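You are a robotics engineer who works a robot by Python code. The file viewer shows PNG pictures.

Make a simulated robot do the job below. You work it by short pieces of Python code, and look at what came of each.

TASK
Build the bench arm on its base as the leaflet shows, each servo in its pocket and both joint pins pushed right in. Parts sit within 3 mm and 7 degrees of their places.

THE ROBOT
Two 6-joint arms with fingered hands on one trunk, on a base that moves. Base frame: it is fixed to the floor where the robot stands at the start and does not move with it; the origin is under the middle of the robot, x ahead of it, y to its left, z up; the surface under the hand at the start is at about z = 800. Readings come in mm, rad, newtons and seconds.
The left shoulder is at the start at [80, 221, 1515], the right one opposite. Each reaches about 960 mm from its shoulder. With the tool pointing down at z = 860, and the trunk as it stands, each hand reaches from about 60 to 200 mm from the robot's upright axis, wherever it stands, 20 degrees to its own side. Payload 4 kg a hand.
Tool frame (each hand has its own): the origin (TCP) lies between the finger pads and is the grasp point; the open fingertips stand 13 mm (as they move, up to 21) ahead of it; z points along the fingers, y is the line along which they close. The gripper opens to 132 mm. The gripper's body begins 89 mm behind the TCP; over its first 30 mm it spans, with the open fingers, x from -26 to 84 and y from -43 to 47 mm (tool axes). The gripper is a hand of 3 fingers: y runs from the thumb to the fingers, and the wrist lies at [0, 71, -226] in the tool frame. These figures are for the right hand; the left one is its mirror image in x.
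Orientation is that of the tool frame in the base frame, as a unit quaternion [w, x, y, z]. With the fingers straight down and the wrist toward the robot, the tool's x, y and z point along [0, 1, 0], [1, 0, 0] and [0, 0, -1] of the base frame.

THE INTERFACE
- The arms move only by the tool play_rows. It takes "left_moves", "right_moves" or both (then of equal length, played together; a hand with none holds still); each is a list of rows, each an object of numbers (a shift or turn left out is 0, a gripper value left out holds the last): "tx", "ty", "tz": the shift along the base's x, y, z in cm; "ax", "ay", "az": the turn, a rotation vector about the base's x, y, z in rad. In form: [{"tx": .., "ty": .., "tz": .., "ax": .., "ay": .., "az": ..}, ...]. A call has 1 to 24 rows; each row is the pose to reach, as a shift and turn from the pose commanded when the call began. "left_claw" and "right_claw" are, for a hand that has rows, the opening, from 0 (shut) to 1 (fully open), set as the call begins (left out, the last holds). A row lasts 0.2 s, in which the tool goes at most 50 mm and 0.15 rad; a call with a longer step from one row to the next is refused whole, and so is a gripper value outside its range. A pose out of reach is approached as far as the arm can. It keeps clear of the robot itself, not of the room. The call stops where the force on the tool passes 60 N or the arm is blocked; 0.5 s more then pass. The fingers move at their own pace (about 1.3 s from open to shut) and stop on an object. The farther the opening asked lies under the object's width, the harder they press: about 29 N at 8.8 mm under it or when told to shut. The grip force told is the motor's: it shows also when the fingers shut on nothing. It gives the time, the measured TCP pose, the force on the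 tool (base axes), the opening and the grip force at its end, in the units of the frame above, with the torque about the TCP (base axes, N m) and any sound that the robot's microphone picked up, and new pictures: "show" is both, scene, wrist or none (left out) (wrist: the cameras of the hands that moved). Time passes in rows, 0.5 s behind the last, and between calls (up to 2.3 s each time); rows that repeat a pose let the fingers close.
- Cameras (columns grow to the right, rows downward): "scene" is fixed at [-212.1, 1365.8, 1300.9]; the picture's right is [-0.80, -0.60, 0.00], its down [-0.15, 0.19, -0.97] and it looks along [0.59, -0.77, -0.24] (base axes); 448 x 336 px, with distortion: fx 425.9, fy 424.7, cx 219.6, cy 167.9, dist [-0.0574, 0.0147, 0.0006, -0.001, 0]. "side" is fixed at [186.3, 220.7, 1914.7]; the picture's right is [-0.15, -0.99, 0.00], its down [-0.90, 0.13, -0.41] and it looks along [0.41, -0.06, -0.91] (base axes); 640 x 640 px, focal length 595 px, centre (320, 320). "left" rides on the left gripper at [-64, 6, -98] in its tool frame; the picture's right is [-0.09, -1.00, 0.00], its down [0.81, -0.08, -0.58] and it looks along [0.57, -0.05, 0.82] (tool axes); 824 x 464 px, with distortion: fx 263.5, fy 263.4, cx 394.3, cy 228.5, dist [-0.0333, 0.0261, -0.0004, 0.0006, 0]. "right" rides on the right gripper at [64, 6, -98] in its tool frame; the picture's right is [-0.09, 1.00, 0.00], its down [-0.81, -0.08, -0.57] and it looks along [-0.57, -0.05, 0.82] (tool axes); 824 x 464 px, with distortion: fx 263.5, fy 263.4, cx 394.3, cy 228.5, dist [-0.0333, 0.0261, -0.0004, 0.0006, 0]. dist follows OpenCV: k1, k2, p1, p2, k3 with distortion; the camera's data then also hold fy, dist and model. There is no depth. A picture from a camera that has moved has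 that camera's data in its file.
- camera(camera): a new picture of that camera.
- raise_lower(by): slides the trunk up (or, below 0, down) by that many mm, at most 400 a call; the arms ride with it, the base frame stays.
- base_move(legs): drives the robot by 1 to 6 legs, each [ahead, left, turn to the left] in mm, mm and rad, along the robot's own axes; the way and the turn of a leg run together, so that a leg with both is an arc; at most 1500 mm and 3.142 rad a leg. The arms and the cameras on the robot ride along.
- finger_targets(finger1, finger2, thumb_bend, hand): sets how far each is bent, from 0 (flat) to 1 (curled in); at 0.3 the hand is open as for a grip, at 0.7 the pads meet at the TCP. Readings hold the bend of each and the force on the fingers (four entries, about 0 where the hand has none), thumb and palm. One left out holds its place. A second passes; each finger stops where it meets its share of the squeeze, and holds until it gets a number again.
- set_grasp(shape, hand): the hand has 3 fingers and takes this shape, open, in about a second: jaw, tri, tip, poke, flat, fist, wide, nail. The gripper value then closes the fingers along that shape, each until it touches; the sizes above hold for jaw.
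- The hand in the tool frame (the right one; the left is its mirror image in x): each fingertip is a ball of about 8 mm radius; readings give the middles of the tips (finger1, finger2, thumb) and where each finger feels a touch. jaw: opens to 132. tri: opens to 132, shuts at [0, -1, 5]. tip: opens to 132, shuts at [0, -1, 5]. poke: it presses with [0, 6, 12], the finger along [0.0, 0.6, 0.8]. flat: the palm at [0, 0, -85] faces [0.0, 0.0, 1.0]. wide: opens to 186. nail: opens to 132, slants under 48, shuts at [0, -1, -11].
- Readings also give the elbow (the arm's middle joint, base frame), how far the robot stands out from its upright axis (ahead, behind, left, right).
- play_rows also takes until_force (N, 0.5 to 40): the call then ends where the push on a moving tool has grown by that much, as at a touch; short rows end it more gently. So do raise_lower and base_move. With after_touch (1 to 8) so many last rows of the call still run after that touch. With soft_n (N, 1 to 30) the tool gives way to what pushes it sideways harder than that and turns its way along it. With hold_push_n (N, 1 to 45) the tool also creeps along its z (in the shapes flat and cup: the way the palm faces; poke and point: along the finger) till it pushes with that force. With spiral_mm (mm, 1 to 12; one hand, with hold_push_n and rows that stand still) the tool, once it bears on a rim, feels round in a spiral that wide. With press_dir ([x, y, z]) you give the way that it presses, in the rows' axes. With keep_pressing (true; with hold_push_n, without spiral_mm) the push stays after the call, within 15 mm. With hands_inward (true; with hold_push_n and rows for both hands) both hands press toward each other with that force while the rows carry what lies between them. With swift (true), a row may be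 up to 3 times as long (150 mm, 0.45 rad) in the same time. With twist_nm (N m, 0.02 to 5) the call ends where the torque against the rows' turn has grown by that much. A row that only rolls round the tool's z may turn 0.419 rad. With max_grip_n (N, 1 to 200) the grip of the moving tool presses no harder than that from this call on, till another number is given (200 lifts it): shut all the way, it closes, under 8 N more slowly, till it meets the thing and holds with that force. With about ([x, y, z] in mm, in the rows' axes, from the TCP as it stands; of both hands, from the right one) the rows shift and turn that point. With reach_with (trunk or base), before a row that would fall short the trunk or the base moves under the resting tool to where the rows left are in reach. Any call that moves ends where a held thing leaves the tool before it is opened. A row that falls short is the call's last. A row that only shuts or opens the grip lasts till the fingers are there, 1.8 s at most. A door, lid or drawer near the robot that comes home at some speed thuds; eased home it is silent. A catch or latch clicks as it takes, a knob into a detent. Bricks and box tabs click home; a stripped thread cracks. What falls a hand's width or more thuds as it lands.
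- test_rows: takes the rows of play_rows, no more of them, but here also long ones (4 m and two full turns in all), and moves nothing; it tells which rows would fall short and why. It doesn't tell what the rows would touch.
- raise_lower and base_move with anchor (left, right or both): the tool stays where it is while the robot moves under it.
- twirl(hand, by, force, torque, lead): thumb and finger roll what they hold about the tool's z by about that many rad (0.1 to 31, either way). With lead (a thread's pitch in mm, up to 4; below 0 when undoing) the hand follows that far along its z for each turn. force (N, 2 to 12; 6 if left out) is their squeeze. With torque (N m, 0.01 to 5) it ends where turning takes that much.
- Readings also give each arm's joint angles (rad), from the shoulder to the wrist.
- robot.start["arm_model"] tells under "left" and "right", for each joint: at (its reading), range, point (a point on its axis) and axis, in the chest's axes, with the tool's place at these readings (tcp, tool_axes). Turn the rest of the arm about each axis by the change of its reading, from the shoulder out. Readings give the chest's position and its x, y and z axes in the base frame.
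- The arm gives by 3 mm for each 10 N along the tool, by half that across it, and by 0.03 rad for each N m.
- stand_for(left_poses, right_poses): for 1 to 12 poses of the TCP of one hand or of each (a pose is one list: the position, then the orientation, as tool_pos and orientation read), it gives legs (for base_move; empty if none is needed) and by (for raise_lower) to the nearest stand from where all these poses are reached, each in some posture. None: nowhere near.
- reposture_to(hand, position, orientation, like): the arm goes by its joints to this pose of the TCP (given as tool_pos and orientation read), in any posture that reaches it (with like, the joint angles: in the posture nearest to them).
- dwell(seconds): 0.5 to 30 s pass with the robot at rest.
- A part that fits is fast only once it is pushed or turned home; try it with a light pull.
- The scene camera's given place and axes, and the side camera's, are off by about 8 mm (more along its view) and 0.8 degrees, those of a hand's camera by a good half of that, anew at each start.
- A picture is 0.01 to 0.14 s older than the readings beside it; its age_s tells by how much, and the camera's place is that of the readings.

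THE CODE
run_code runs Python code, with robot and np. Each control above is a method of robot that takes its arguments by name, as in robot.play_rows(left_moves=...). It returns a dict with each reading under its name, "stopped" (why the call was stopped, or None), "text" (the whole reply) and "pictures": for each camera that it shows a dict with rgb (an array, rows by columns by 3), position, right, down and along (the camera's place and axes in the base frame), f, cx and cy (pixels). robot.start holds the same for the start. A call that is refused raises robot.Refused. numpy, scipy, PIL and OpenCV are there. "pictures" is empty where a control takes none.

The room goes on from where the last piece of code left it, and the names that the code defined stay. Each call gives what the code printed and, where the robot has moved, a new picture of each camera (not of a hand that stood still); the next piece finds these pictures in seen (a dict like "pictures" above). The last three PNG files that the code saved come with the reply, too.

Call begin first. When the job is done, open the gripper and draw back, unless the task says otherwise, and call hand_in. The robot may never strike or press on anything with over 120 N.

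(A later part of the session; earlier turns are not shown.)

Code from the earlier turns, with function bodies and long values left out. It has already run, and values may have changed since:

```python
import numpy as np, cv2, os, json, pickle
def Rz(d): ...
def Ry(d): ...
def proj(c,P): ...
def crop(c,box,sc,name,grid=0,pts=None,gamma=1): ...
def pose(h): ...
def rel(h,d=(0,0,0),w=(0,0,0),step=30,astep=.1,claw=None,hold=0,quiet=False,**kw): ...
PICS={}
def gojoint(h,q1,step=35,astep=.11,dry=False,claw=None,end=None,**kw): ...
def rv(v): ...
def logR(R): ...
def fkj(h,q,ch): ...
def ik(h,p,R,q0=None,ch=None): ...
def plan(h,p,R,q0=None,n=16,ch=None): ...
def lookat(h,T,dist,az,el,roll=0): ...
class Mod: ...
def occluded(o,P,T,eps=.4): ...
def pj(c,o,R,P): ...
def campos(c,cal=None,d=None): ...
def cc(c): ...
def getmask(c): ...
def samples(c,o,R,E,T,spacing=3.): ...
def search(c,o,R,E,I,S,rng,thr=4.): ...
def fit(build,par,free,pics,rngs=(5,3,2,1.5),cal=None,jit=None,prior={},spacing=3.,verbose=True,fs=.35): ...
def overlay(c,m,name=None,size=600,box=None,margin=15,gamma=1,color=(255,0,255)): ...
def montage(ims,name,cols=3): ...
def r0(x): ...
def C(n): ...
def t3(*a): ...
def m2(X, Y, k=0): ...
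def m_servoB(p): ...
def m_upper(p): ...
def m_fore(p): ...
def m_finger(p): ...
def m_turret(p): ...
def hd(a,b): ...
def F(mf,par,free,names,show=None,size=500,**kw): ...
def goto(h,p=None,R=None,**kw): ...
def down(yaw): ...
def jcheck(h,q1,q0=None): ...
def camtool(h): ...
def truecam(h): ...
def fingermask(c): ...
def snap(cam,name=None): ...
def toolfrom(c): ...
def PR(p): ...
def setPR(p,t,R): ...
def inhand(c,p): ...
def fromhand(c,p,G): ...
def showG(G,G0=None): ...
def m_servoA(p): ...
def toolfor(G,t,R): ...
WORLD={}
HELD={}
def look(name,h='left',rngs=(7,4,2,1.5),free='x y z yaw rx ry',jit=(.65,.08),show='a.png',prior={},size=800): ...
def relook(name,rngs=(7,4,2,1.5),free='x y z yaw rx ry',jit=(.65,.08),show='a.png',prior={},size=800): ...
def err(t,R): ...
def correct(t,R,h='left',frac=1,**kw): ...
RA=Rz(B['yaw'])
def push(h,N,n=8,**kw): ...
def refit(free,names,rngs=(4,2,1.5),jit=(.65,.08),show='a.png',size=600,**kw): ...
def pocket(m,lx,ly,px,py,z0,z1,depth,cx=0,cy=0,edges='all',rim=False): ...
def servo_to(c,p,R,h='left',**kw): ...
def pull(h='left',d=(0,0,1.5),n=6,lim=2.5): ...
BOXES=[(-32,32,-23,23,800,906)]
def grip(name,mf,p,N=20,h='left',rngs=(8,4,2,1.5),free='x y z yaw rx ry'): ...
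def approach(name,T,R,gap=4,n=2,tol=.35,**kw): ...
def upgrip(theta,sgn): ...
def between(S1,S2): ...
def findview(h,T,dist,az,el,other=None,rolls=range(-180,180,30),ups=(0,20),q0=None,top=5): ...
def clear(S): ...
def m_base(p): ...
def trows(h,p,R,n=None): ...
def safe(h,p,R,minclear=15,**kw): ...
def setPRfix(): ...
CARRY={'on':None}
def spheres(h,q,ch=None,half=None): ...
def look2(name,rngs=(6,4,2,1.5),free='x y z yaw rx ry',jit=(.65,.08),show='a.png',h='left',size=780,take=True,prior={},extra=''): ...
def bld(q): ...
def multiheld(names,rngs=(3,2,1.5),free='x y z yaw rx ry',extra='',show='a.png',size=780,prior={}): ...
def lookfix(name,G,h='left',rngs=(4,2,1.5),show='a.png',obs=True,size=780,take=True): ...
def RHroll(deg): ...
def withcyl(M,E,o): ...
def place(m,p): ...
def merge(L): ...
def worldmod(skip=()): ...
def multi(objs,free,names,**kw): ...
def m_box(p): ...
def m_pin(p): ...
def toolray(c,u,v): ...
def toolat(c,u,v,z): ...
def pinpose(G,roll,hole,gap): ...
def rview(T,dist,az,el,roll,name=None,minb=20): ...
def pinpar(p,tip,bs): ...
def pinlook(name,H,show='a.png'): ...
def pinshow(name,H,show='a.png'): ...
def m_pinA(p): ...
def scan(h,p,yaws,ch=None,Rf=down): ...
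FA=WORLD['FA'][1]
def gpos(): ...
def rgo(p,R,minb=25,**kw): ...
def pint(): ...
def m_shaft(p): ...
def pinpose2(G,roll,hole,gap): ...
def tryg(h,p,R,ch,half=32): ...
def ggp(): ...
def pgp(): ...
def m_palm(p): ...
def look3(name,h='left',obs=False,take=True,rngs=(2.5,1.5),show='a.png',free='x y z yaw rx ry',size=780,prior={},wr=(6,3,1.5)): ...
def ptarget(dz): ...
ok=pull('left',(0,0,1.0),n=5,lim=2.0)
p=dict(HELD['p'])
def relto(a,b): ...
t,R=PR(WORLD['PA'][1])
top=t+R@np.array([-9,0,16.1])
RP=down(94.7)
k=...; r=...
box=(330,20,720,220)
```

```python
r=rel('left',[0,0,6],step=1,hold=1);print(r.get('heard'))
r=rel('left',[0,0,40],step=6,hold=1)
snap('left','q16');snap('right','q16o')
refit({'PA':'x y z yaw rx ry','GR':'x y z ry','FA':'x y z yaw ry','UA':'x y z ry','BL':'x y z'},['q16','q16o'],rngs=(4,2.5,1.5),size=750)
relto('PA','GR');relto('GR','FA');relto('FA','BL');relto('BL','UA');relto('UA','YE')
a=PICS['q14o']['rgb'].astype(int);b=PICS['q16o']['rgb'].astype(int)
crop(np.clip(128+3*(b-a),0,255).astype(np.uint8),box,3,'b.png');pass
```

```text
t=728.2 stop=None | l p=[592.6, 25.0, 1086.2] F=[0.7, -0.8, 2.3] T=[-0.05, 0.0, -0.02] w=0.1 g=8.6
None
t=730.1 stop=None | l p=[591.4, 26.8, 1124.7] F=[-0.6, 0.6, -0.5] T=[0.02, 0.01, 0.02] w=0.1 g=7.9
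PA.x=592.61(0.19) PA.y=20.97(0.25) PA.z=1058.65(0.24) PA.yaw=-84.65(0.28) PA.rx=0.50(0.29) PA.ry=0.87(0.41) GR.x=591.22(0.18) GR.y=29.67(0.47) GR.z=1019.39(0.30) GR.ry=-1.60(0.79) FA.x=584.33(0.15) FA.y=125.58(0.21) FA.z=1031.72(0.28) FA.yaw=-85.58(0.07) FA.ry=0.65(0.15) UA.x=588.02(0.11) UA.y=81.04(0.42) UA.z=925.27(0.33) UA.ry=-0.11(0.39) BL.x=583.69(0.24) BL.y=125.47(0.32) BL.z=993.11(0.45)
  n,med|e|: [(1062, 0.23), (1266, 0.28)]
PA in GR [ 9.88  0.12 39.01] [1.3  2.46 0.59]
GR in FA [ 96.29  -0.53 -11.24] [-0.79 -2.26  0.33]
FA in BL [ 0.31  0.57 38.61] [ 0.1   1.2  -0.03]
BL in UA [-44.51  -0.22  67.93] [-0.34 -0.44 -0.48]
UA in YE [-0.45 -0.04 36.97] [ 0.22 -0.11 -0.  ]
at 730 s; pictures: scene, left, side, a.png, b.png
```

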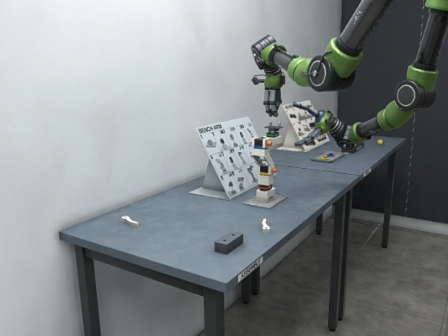

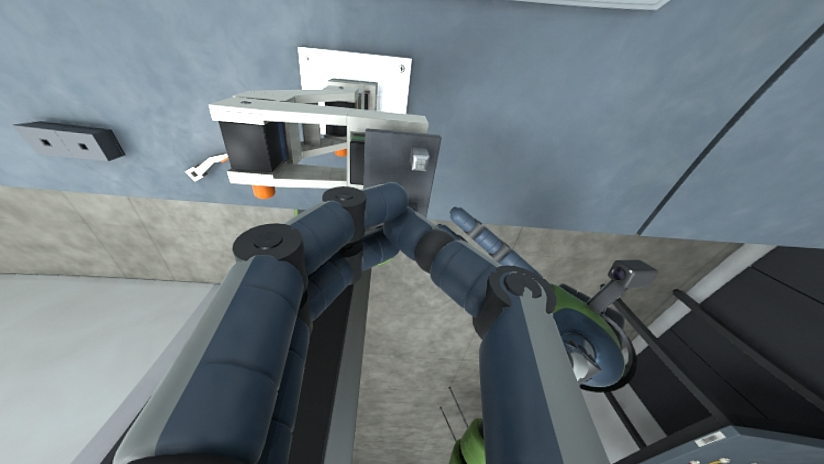

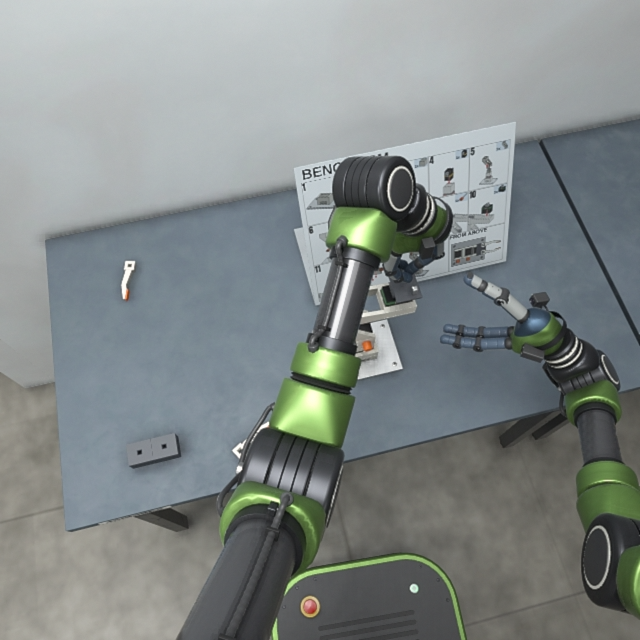

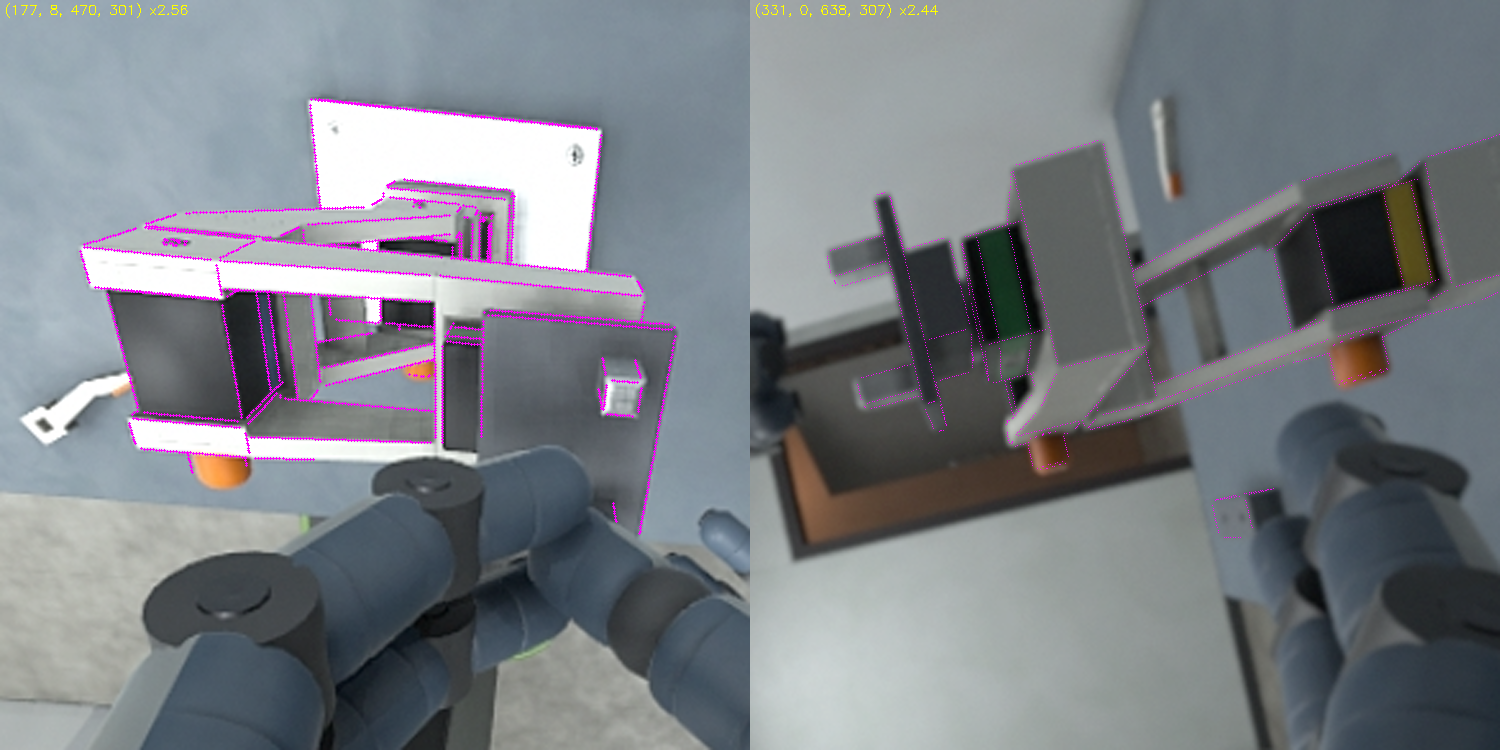

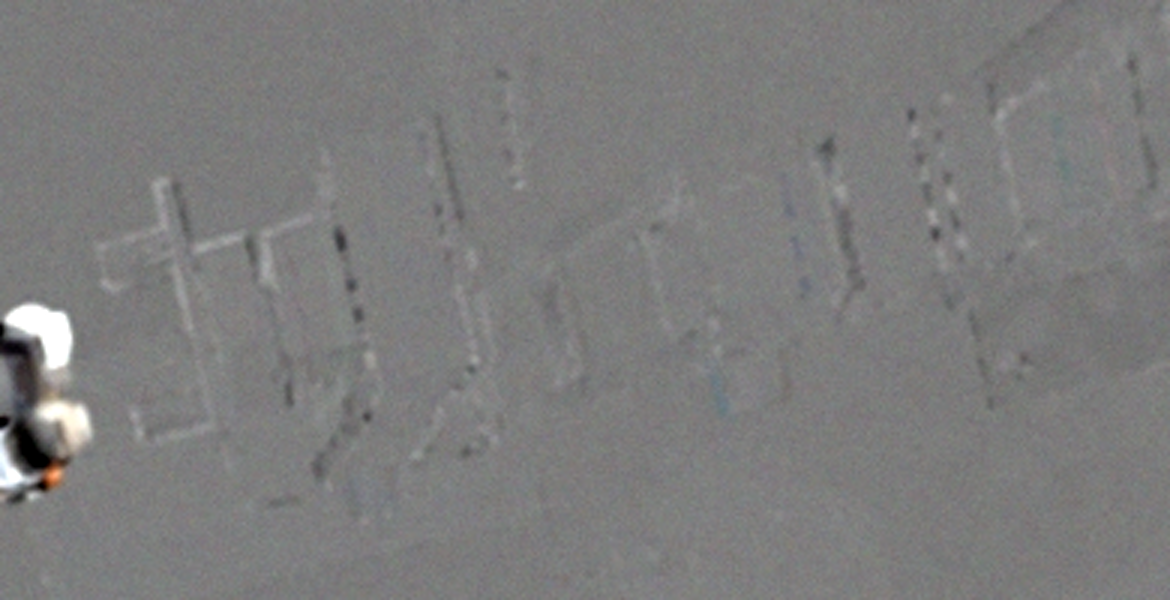

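```python
print(list(PICS.keys()))
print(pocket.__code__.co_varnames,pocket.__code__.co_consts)
def vis(P,n):
    c=C(n);v=c['position']-P;D=np.linalg.norm(v);uv=proj(c,[P])[0];z=(P-c['position'])@c['along']
    return z>0 and 30<uv[0]<794 and 30<uv[1]<434, round(D), round(np.degrees(np.arcsin(v[2]/D)))
Pb=np.array([588,80.5,847.])
for n in PICS:
    if PICS[n]['cam'] in('left','right'):
        ok,D,el=vis(Pb,n)
        if ok and D<300 and el>45: print(n,D,el,end='; ')
```

```text
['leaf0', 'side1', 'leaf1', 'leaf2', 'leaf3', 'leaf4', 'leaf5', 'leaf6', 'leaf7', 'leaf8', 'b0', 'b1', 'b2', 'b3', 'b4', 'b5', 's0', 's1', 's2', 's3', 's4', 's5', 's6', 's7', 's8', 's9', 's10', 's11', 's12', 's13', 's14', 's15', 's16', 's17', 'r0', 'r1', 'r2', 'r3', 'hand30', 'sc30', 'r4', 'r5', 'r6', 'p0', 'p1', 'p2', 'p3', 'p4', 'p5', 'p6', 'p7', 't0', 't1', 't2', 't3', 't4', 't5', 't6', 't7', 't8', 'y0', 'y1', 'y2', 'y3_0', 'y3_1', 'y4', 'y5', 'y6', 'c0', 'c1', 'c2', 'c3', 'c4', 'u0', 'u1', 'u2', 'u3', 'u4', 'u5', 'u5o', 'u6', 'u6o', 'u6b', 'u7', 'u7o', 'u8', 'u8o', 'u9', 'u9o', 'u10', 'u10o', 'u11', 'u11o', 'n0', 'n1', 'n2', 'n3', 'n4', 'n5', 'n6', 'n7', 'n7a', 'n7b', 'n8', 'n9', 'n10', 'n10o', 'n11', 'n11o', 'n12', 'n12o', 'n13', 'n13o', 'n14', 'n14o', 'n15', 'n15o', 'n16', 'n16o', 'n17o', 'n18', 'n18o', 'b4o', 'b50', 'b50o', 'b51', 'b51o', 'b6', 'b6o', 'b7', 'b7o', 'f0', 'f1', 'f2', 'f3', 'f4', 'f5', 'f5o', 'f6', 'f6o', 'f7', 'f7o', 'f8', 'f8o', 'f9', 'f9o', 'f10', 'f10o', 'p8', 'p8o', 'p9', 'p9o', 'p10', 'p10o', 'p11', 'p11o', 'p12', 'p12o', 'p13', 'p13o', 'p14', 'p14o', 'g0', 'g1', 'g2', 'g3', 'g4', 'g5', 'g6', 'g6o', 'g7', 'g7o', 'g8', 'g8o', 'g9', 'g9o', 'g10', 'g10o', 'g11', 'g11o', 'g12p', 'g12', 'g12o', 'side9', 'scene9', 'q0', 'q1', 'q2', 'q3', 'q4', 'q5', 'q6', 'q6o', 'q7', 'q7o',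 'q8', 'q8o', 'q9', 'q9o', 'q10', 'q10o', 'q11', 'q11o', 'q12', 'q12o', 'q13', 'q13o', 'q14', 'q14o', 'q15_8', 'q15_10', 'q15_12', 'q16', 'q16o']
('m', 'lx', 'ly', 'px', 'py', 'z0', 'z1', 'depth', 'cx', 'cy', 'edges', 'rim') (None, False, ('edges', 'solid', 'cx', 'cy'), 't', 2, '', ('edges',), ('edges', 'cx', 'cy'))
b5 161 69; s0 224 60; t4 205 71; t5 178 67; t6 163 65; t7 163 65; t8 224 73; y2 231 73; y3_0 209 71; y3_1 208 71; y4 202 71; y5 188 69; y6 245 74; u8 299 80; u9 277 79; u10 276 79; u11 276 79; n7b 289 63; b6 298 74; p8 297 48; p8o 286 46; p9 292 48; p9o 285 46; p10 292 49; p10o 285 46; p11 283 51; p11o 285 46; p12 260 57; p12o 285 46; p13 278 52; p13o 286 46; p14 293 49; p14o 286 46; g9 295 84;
at 730 s; pictures: none, as the robot has not moved
```

```python
def floorview(n,t,R,px,py,deps=(16.5,19),w=None,sc=520):
    c=C(n);ct=proj(c,[t])[0];D=np.linalg.norm(c['position']-t);w=w or int(263*75/D)
    x0,y0=int(ct[0]-w/2),int(ct[1]-w/2);s=sc/w
    a=crop(c,(x0,y0,x0+w,y0+w),s,None,gamma=.8);x0=max(x0,0);y0=max(y0,0)
    for dp,col in zip((0,)+tuple(deps),((255,255,0),(255,0,255),(0,255,0))):
        P=[t+R@np.array([sx*px/2,sy*py/2,-dp]) for sx,sy in((1,1),(1,-1),(-1,-1),(-1,1))];uv=proj(c,P)
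        for i in range(4):
            for f_ in np.linspace(0,1,9):
                u,v=uv[i]*(1-f_)+uv[(i+1)%4]*f_;cv2.circle(a,(int((u-x0+.5)*s),int((v-y0+.5)*s)),1,col,-1)
    cv2.putText(a,n,(4,14),0,.5,(255,255,0),1);return a
ims=[]
for n in('b5','s0'): ims.append(floorview(n,np.array([588.01,80.55,847.65]),Rz(-85.06),46.4,30.4))
for n in('t8','y2'): ims.append(floorview(n,np.array([588.,80.7,905.1]),Rz(-85.06),30,34.3))
f,FR=PR(FA);ims.append(floorview('f0',np.array([587.5,518.8,815.5])+Rz(15.59)@[95.45,0,8.4],Rz(15.59),46.4,30.4))
ims.append(floorview('f10',np.array([583.6,126.5,1031])+Rz(-85.55)@Ry(-.45)@[95.45,0,8.4],Rz(-85.55),46.4,30.4))
montage(ims,'a.png')
```

```text
at 730 s; pictures: a.png
```

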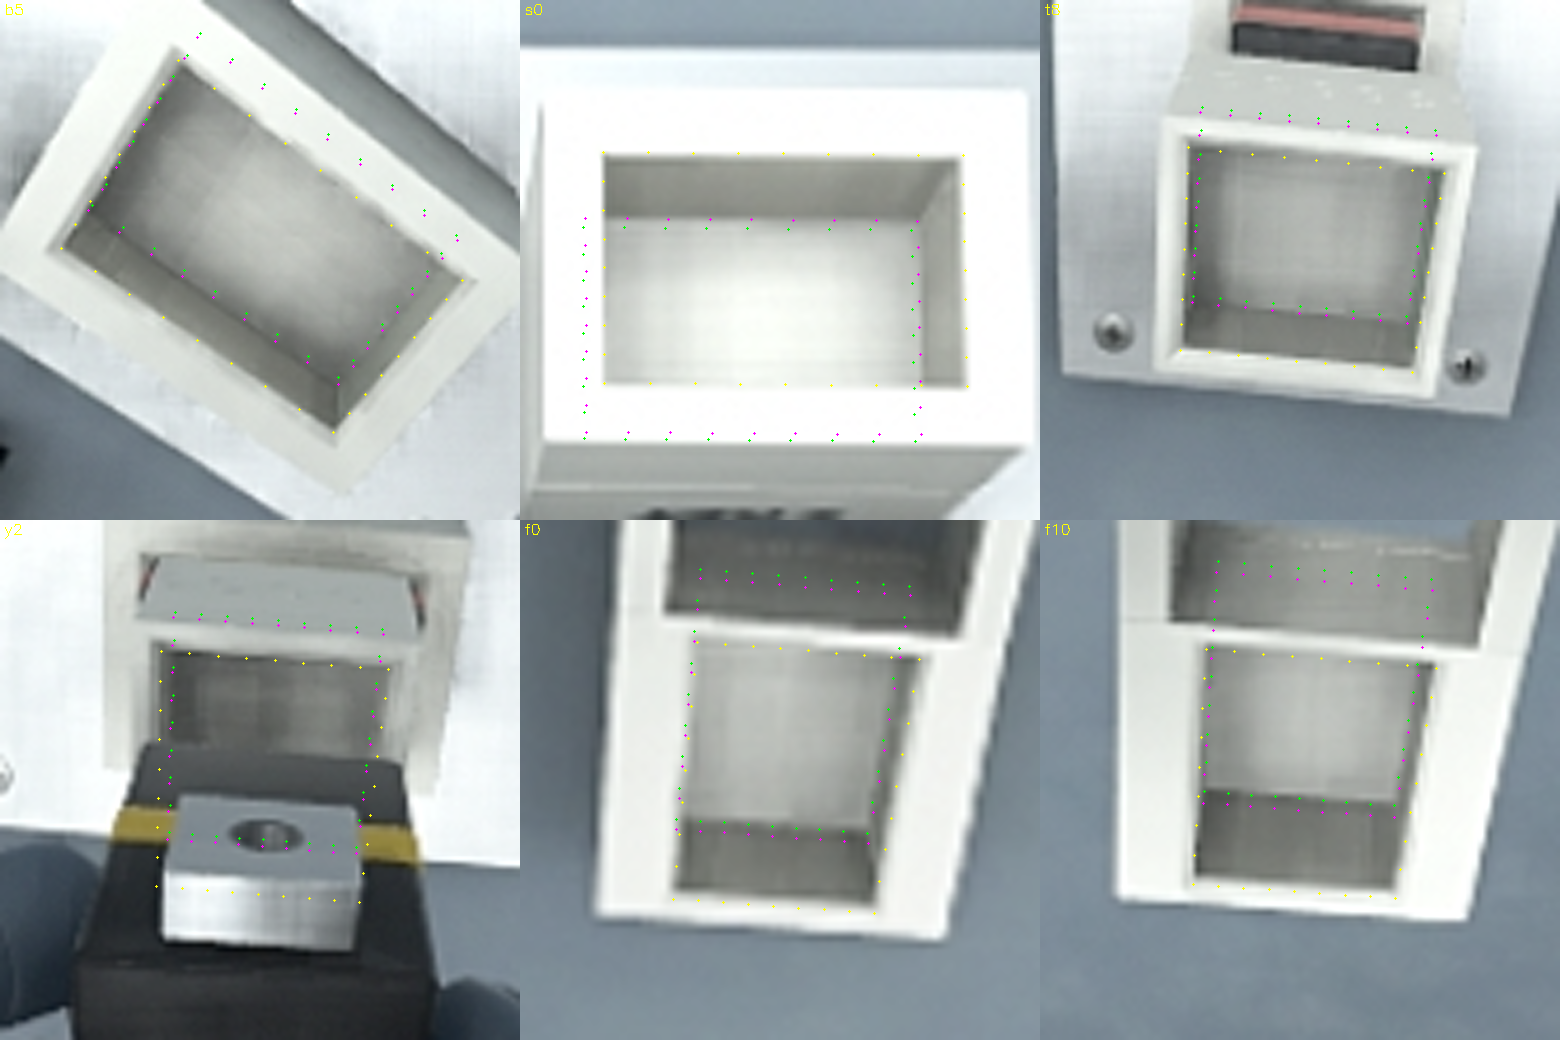

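```python
WORLD['GR'][1].update(x=591.7,y=30.6,z=1020.0,ry=.6,rx=0);WORLD['BL'][1].update(x=584.1,y=126.,z=994.)
t,R=PR(WORLD['PA'][1]);RP=down(95)
gp=t+R@np.array([0,0,14])+[0,0,4.2]
servo_to(PICS['q16'],gp+[0,0,25],RP,step=5,hold=2,claw=.41)
c=snap('left','q17');refit({'PA':'x y'},['q17'],show=None,rngs=(4,2,1.5));t,R=PR(WORLD['PA'][1]);gp=t+R@np.array([0,0,14])+[0,0,4.2]
servo_to(c,gp,RP,step=2.5,hold=1,until_force=3)
r=rel('left',claw=0,hold=6,max_grip_n=18);print(r['left_fingertips'],r['left_finger forces'],r['left_mean force'])
snap('right','q18o')
ok=pull('left',(0,0,.8),n=5,lim=1.8);print('fast',ok)
k=snap('right','q19o');box=(340,40,500,190)
montage([crop(PICS['q18o'],box,5,None,gamma=.6),crop(k,box,5,None,gamma=.6)],'a.png')
```

```text
t=731.5 stop=None | l p=[592.9, 20.3, 1100.9] F=[-0.1, 0.0, -0.1] T=[-0.01, 0.02, 0.02] w=52.7 g=0.0
PA.x=592.45(0.11) PA.y=21.35(0.10)
  n,med|e|: [(1080, 0.27)]
t=734.1 stop=None | l p=[594.0, 20.1, 1075.2] F=[0.9, 0.2, 0.4] T=[0.04, -0.02, 0.01] w=52.7 g=0.0
t=736.5 stop=None | l p=[594.0, 20.2, 1075.0] F=[0.0, 0.7, 0.1] T=[0.0, -0.03, -0.02] w=37.5 g=17.6
[[-12.5, 25.3, 5.9], [12.0, 26.8, 4.7], [-0.8, -26.3, 2.1]] [9.8, 8.5, 0.0, 0.1, 17.9, 0.0] [-0.03, 0.35, -0.05]
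[593.0, 20.6, 1075.9] [-0.12  0.75 -0.23] 
[593.3, 20.1, 1077.3] [ 0.11  0.83 -0.62] 
[592.4, 20.3, 1078.4] [ 0.02  1.1  -1.12] 
[592.3, 21.2, 1079.9] [-0.12  0.67 -0.84] 
[592.3, 21.1, 1079.9] [ 0.15  0.46 -1.08] 
fast False
at 742 s; pictures: scene, left, side, a.png
```

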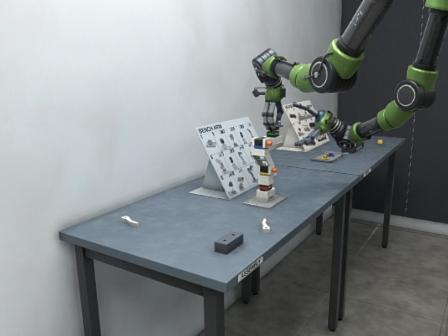

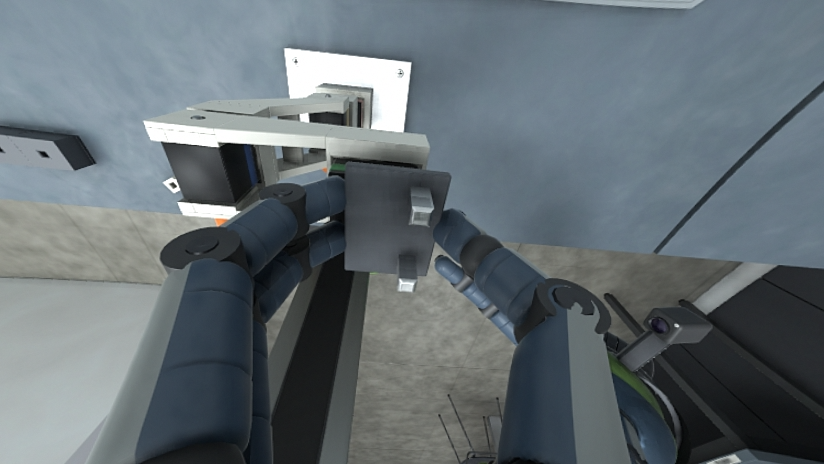

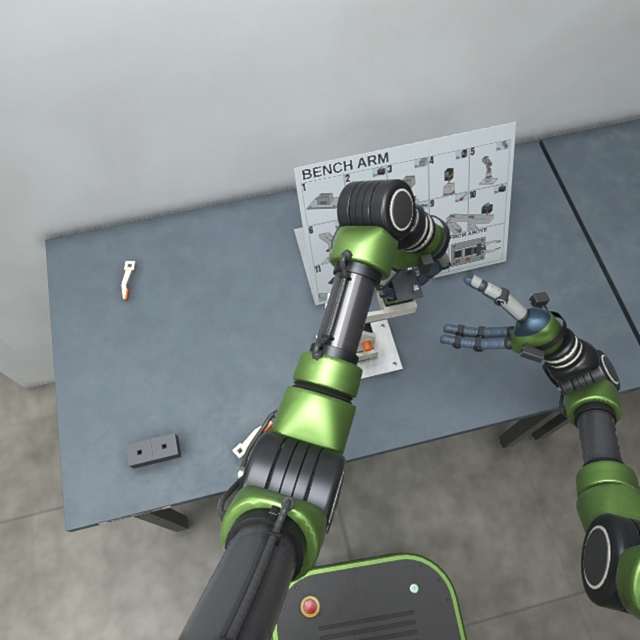

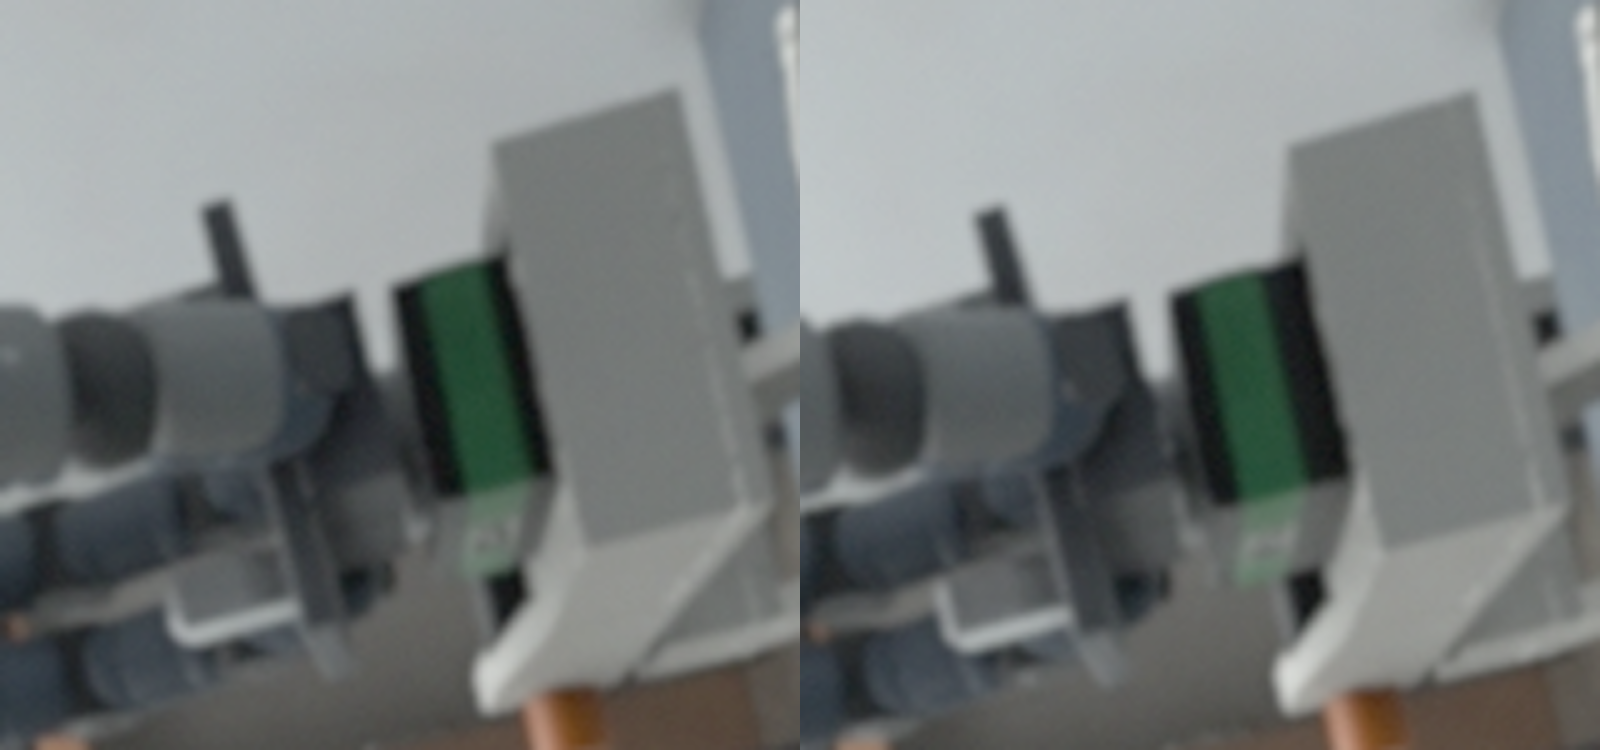

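```python
r=rel('left',RA@np.array([-.5,0,0]),hold=3);print(r['left_mean force'])
r=rel('left',[0,0,-12],step=1.1,until_force=6);print(r.get('heard'),r['text'][:200])
r=rel('left',hold=3,quiet=True);print(r['left_mean force'],r.get('heard'),r['left_fingertips'],r.get('left_touch'))
k=snap('right','q20o')
montage([crop(PICS['q18o'],box,5,None,gamma=.6),crop(k,box,5,None,gamma=.6)],'a.png')
```

```text
t=742.5 stop=None | l p=[592.3, 21.1, 1079.9] F=[0.2, 0.5, -0.5] T=[0.03, -0.04, 0.01] w=37.0 g=18.2
[-0.42, 0.77, -1.05]
t=745.2 stop=stopped in row 11 (left hand): the force on the tool changed by as much as was asked; the commanded pose now lies on the row's line, as far along as the tool got | l p=[593.3, 21.2, 1072.8] F=[-0.5, -0.3, 2.9] T=[0.03, 0.03, 0.02] w=37.3 g=17.4
None time: 745.2
left_tool_pos: [593.3, 21.2, 1072.8]
left_orientation: [0.003, -0.046, 0.999, 0.004]
left_wrist_force: [-0.5, -0.3, 2.9]
left_wrist_torque: [0.03, 0.03, 0.02]
left_gripper_width: 37.3
left
[0.23, -0.1, 2.13] None [[-12.7, 24.5, 4.5], [11.5, 26.4, 4.7], [0.0, -28.1, 3.2]] [[-10.6, 19.4, 5.1], [12.4, 20.2, 5.6], [0.2, -22.0, 3.0]]
at 746 s; pictures: scene, left, side, a.png
```

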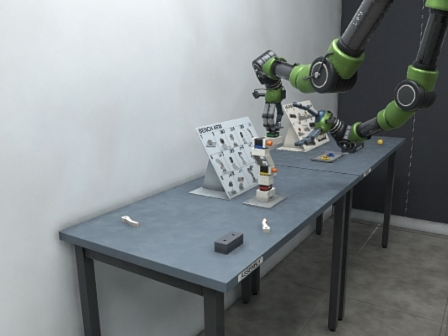

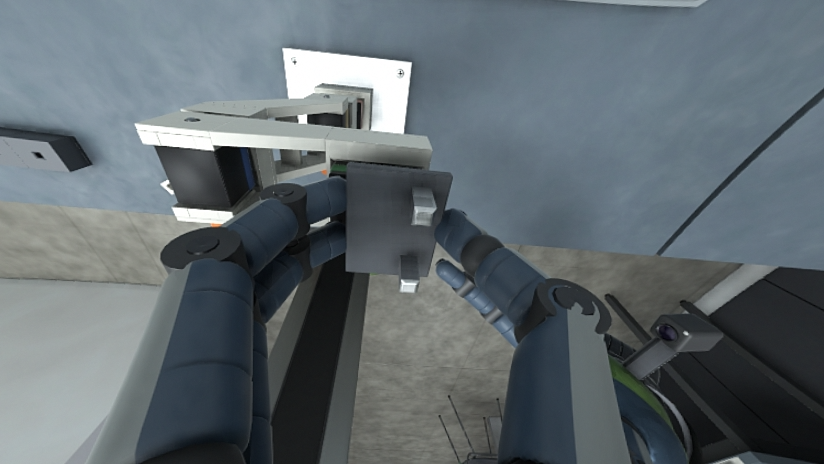

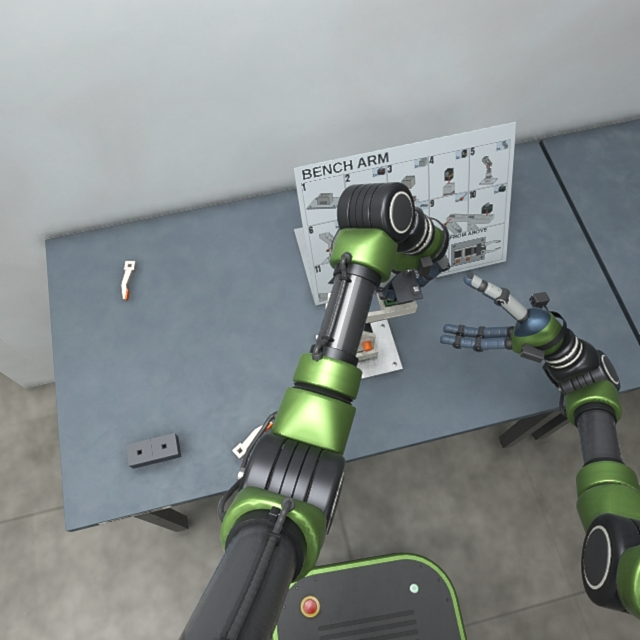

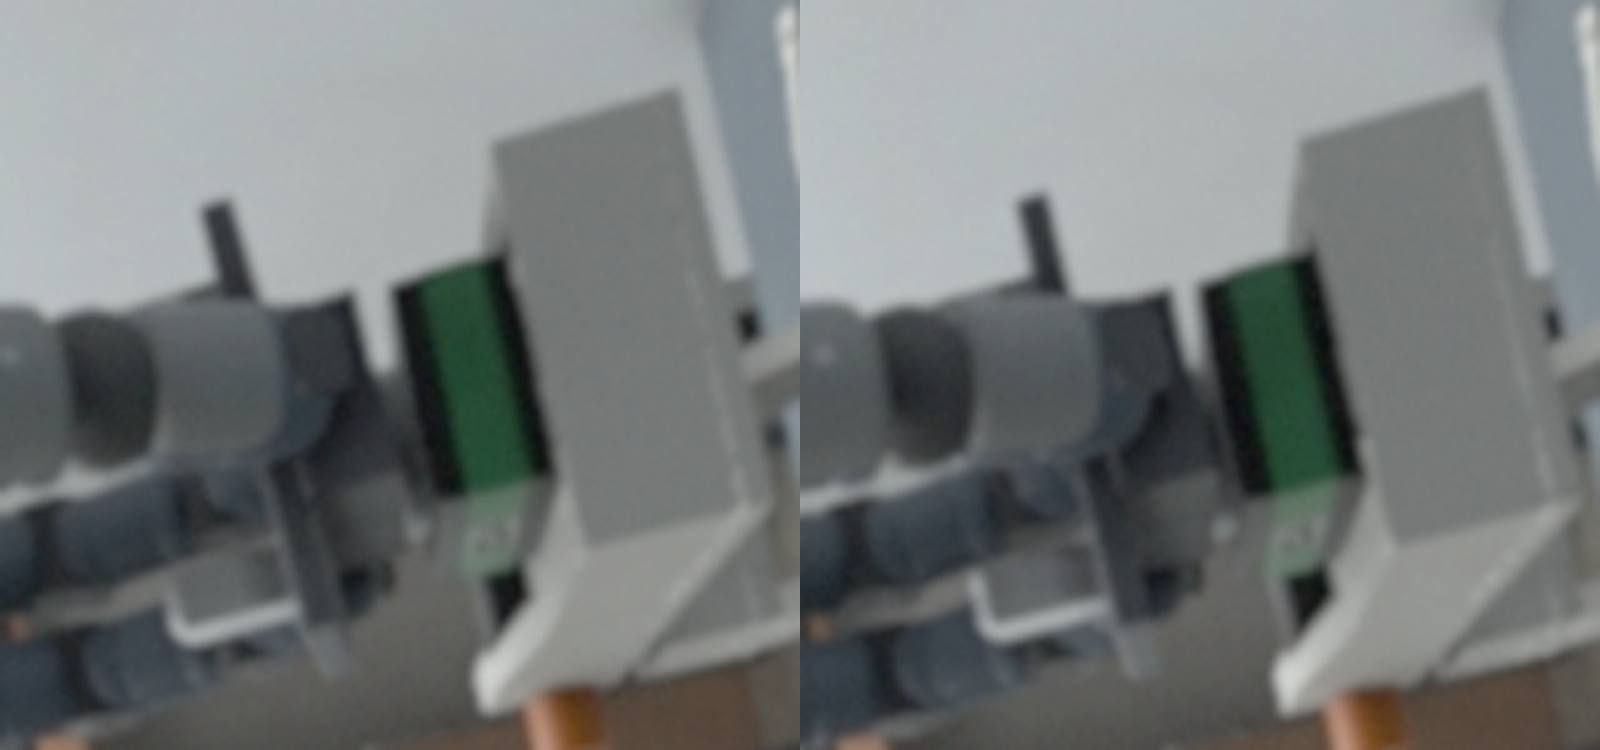

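```python
r=rel('left',[0,0,1.2],hold=1)
r=rel('left',claw=.42,hold=3);print(r.get('heard'))
rel('left',[0,0,55],step=6,hold=1)
BOXES.append((38,82,-29,29,1058,1092))
snap('left','q21');snap('right','q21o')
refit({'PA':'x y z yaw rx ry','GR':'x y z','FA':'x y z yaw ry'},['q21','q21o'],rngs=(4,2.5,1.5),size=750)
relto('PA','GR');relto('GR','FA')
f,FR=PR(WORLD['FA'][1]);gp=f+FR@np.array([12,-7,4.5]);RP=down(184.5)
pt=gp+[0,0,60]
q1,e,mg=ik('left',pt,RP,[-.46,.5,0,1.5,-.35,-1.4,-2.6]);print(q1,e,mg,clear(spheres('left',q1,half=55)))
q2,e,mg=ik('left',gp,RP,q1);print(q2,e,mg,[ (round(clear([s])[0]),) for s in spheres('left',q2,half=55)])
```

```text
t=746.6 stop=None | l p=[593.8, 21.0, 1074.2] F=[-0.2, 0.1, 1.8] T=[0.04, -0.03, 0.01] w=37.3 g=17.4
t=748.4 stop=None | l p=[593.8, 21.1, 1074.0] F=[-0.5, -0.9, -0.4] T=[0.01, 0.0, -0.03] w=54.8 g=0.1
None
t=750.9 stop=None | l p=[594.1, 21.5, 1128.8] F=[0.3, -0.1, 0.3] T=[0.01, -0.01, -0.02] w=54.8 g=0.1
PA.x=592.33(0.14) PA.y=21.82(0.19) PA.z=1059.25(0.19) PA.yaw=-85.83(0.25) PA.rx=-0.55(0.28) PA.ry=1.71(0.39) GR.x=591.66(0.16) GR.y=31.00(0.21) GR.z=1020.16(0.23) FA.x=584.37(0.12) FA.y=126.20(0.14) FA.z=1032.22(0.24) FA.yaw=-85.64(0.07) FA.ry=0.97(0.13)
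  n,med|e|: [(1049, 0.26), (1259, 0.27)]
PA in GR [ 8.8  -0.1  39.18] [-0.53  1.11 -0.59]
GR in FA [ 95.66   0.03 -10.44] [ 0.   -0.37  0.4 ]
[-0.48  0.37  0.    1.59 -0.35 -1.35 -2.61] 0.02064537030416335 0.38832142292210703 (np.float64(39.38481997590866), 'tower')
[-0.48  0.34  0.    1.46 -0.37 -1.2  -2.55] 0.03377133878248825 0.44875018262076605 [(15,), (11,), (12,), (35,), (33,), (27,), (42,), (80,), (87,), (131,), (195,), (252,), (332,)]
at 751 s; pictures: scene, left, side, a.png
```

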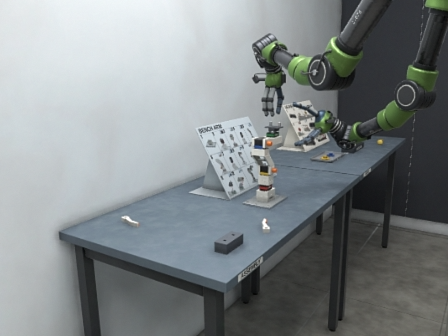

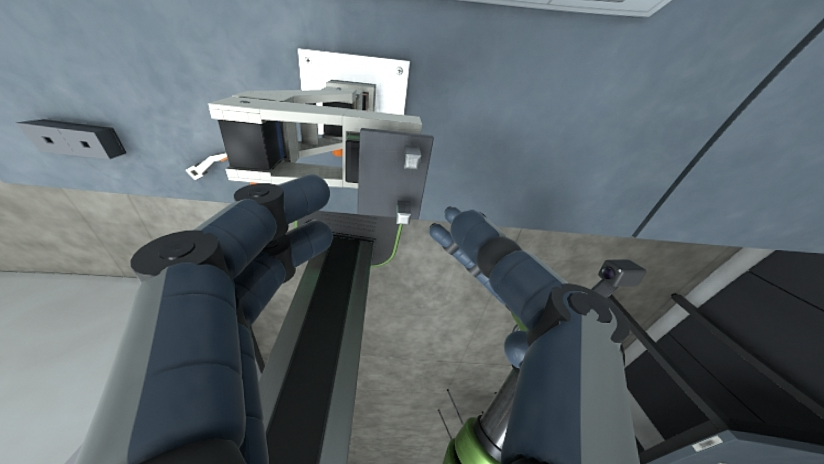

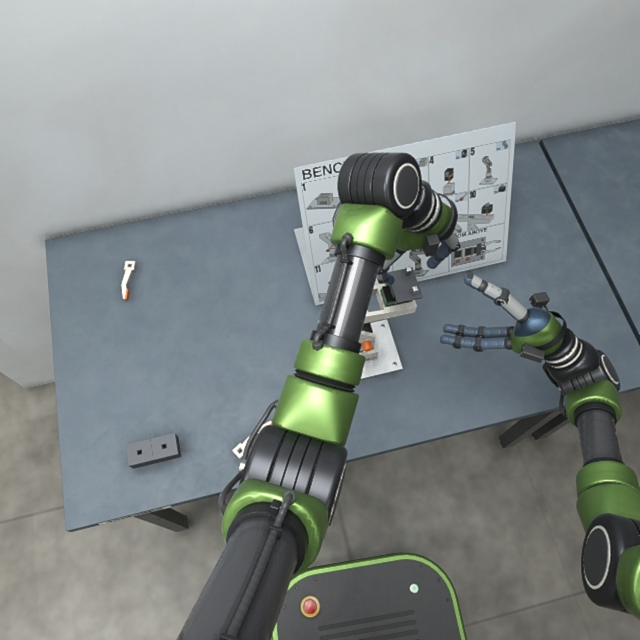

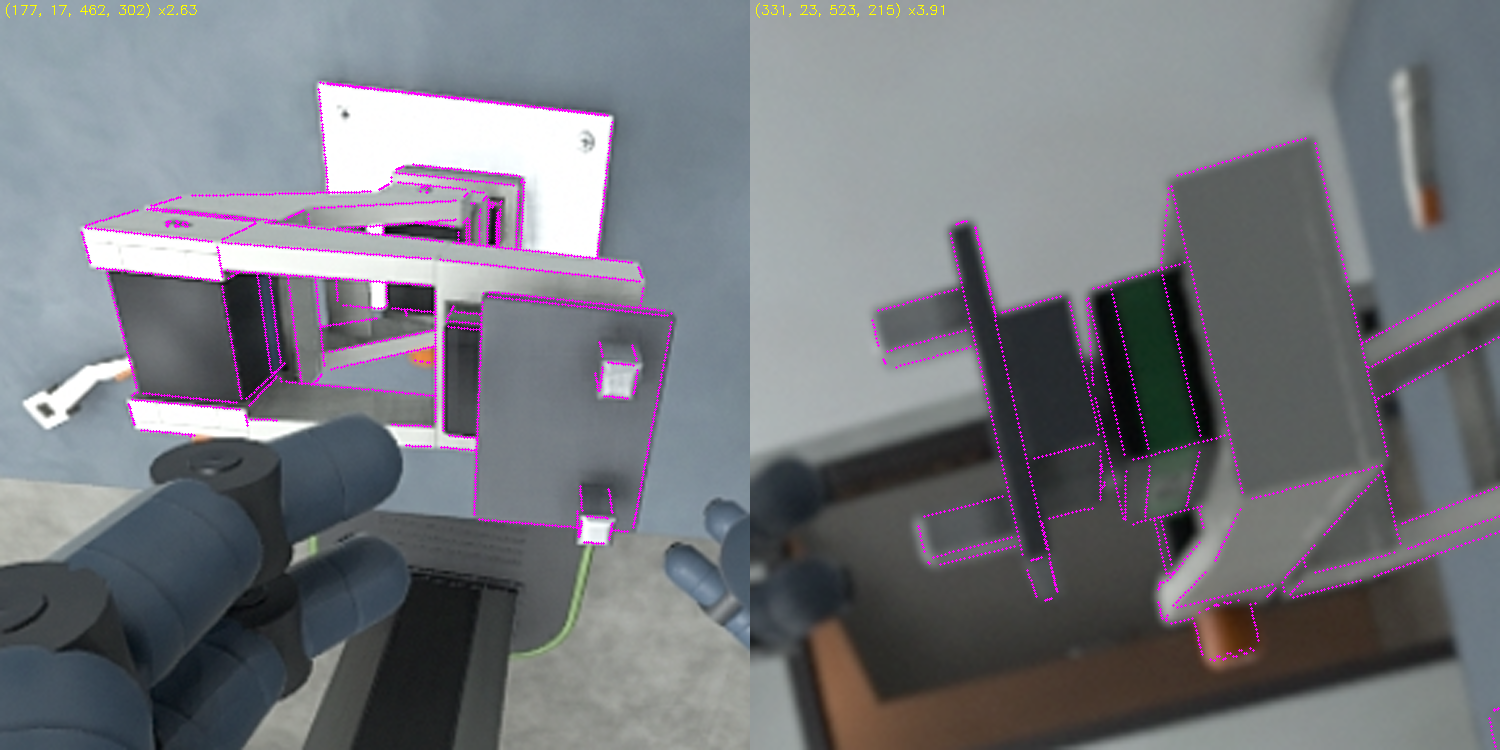

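```python
safe('left',np.array([560,200,1150.]),down(105),step=20,claw=.7)
safe('left',np.array([540,380,1100.]),down(120),step=25)
pw=np.array([545,360,1110.]);Rw=down(225)
qw,e,mg=ik('left',pw,Rw,[0,.3,0,1.6,-.5,-1.4,-2.4]);print(qw,e,mg)
if jcheck('left',qw)>40: gojoint('left',qw,end=(pw,Rw))
safe('left',np.array([560,230,1115.]),down(200),step=20)
safe('left',gp+[0,0,55],RP,step=15,hold=2)
c=snap('left','e0');snap('right','e0o');refit({'FA':'x y z yaw ry','PA2':'x y z'},['e0','e0o'],rngs=(4,2,1.5),size=750)
relto('PA2','FA')
```

```text
t=753.4 stop=None | l p=[557.5, 199.7, 1151.0] F=[0.9, -0.7, 0.1] T=[0.0, 0.02, 0.01] w=91.4 g=0.1
t=756.0 stop=None | l p=[541.1, 378.8, 1097.8] F=[0.1, 0.1, 0.1] T=[0.01, 0.03, -0.02] w=91.4 g=0.2
[-0.07  0.21  0.    1.85 -0.5  -1.56 -2.41] 3.5516162649750964e-05 0.4430469204267844
jpath min [ 538.36  302.79 1100.8 ] max [ 671.87  414.05 1166.91] clear 132 tower
t=765.2 stop=None | l p=[544.9, 362.0, 1111.0] F=[0.0, 0.1, -0.6] T=[0.02, 0.01, -0.01] w=91.4 g=0.1
t=768.0 stop=None | l p=[558.5, 229.2, 1113.0] F=[-0.3, 0.7, -0.4] T=[-0.05, 0.01, 0.05] w=91.4 g=0.0
t=770.2 stop=None | l p=[579.5, 113.7, 1092.0] F=[0.0, 0.0, 0.3] T=[-0.01, 0.03, 0.02] w=91.4 g=0.0
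FA.x=584.73(0.11) FA.y=125.82(0.13) FA.z=1031.54(0.24) FA.yaw=-85.69(0.09) FA.ry=0.52(0.13) PA2.x=556.85(0.22) PA2.y=123.63(0.20) PA2.z=1031.41(0.37)
  n,med|e|: [(784, 0.28), (1215, 0.29)]
PA2 in FA [  0.09 -27.97  -0.13] [90.18 -0.5   0.93]
at 770 s; pictures: scene, left, side, a.png
```

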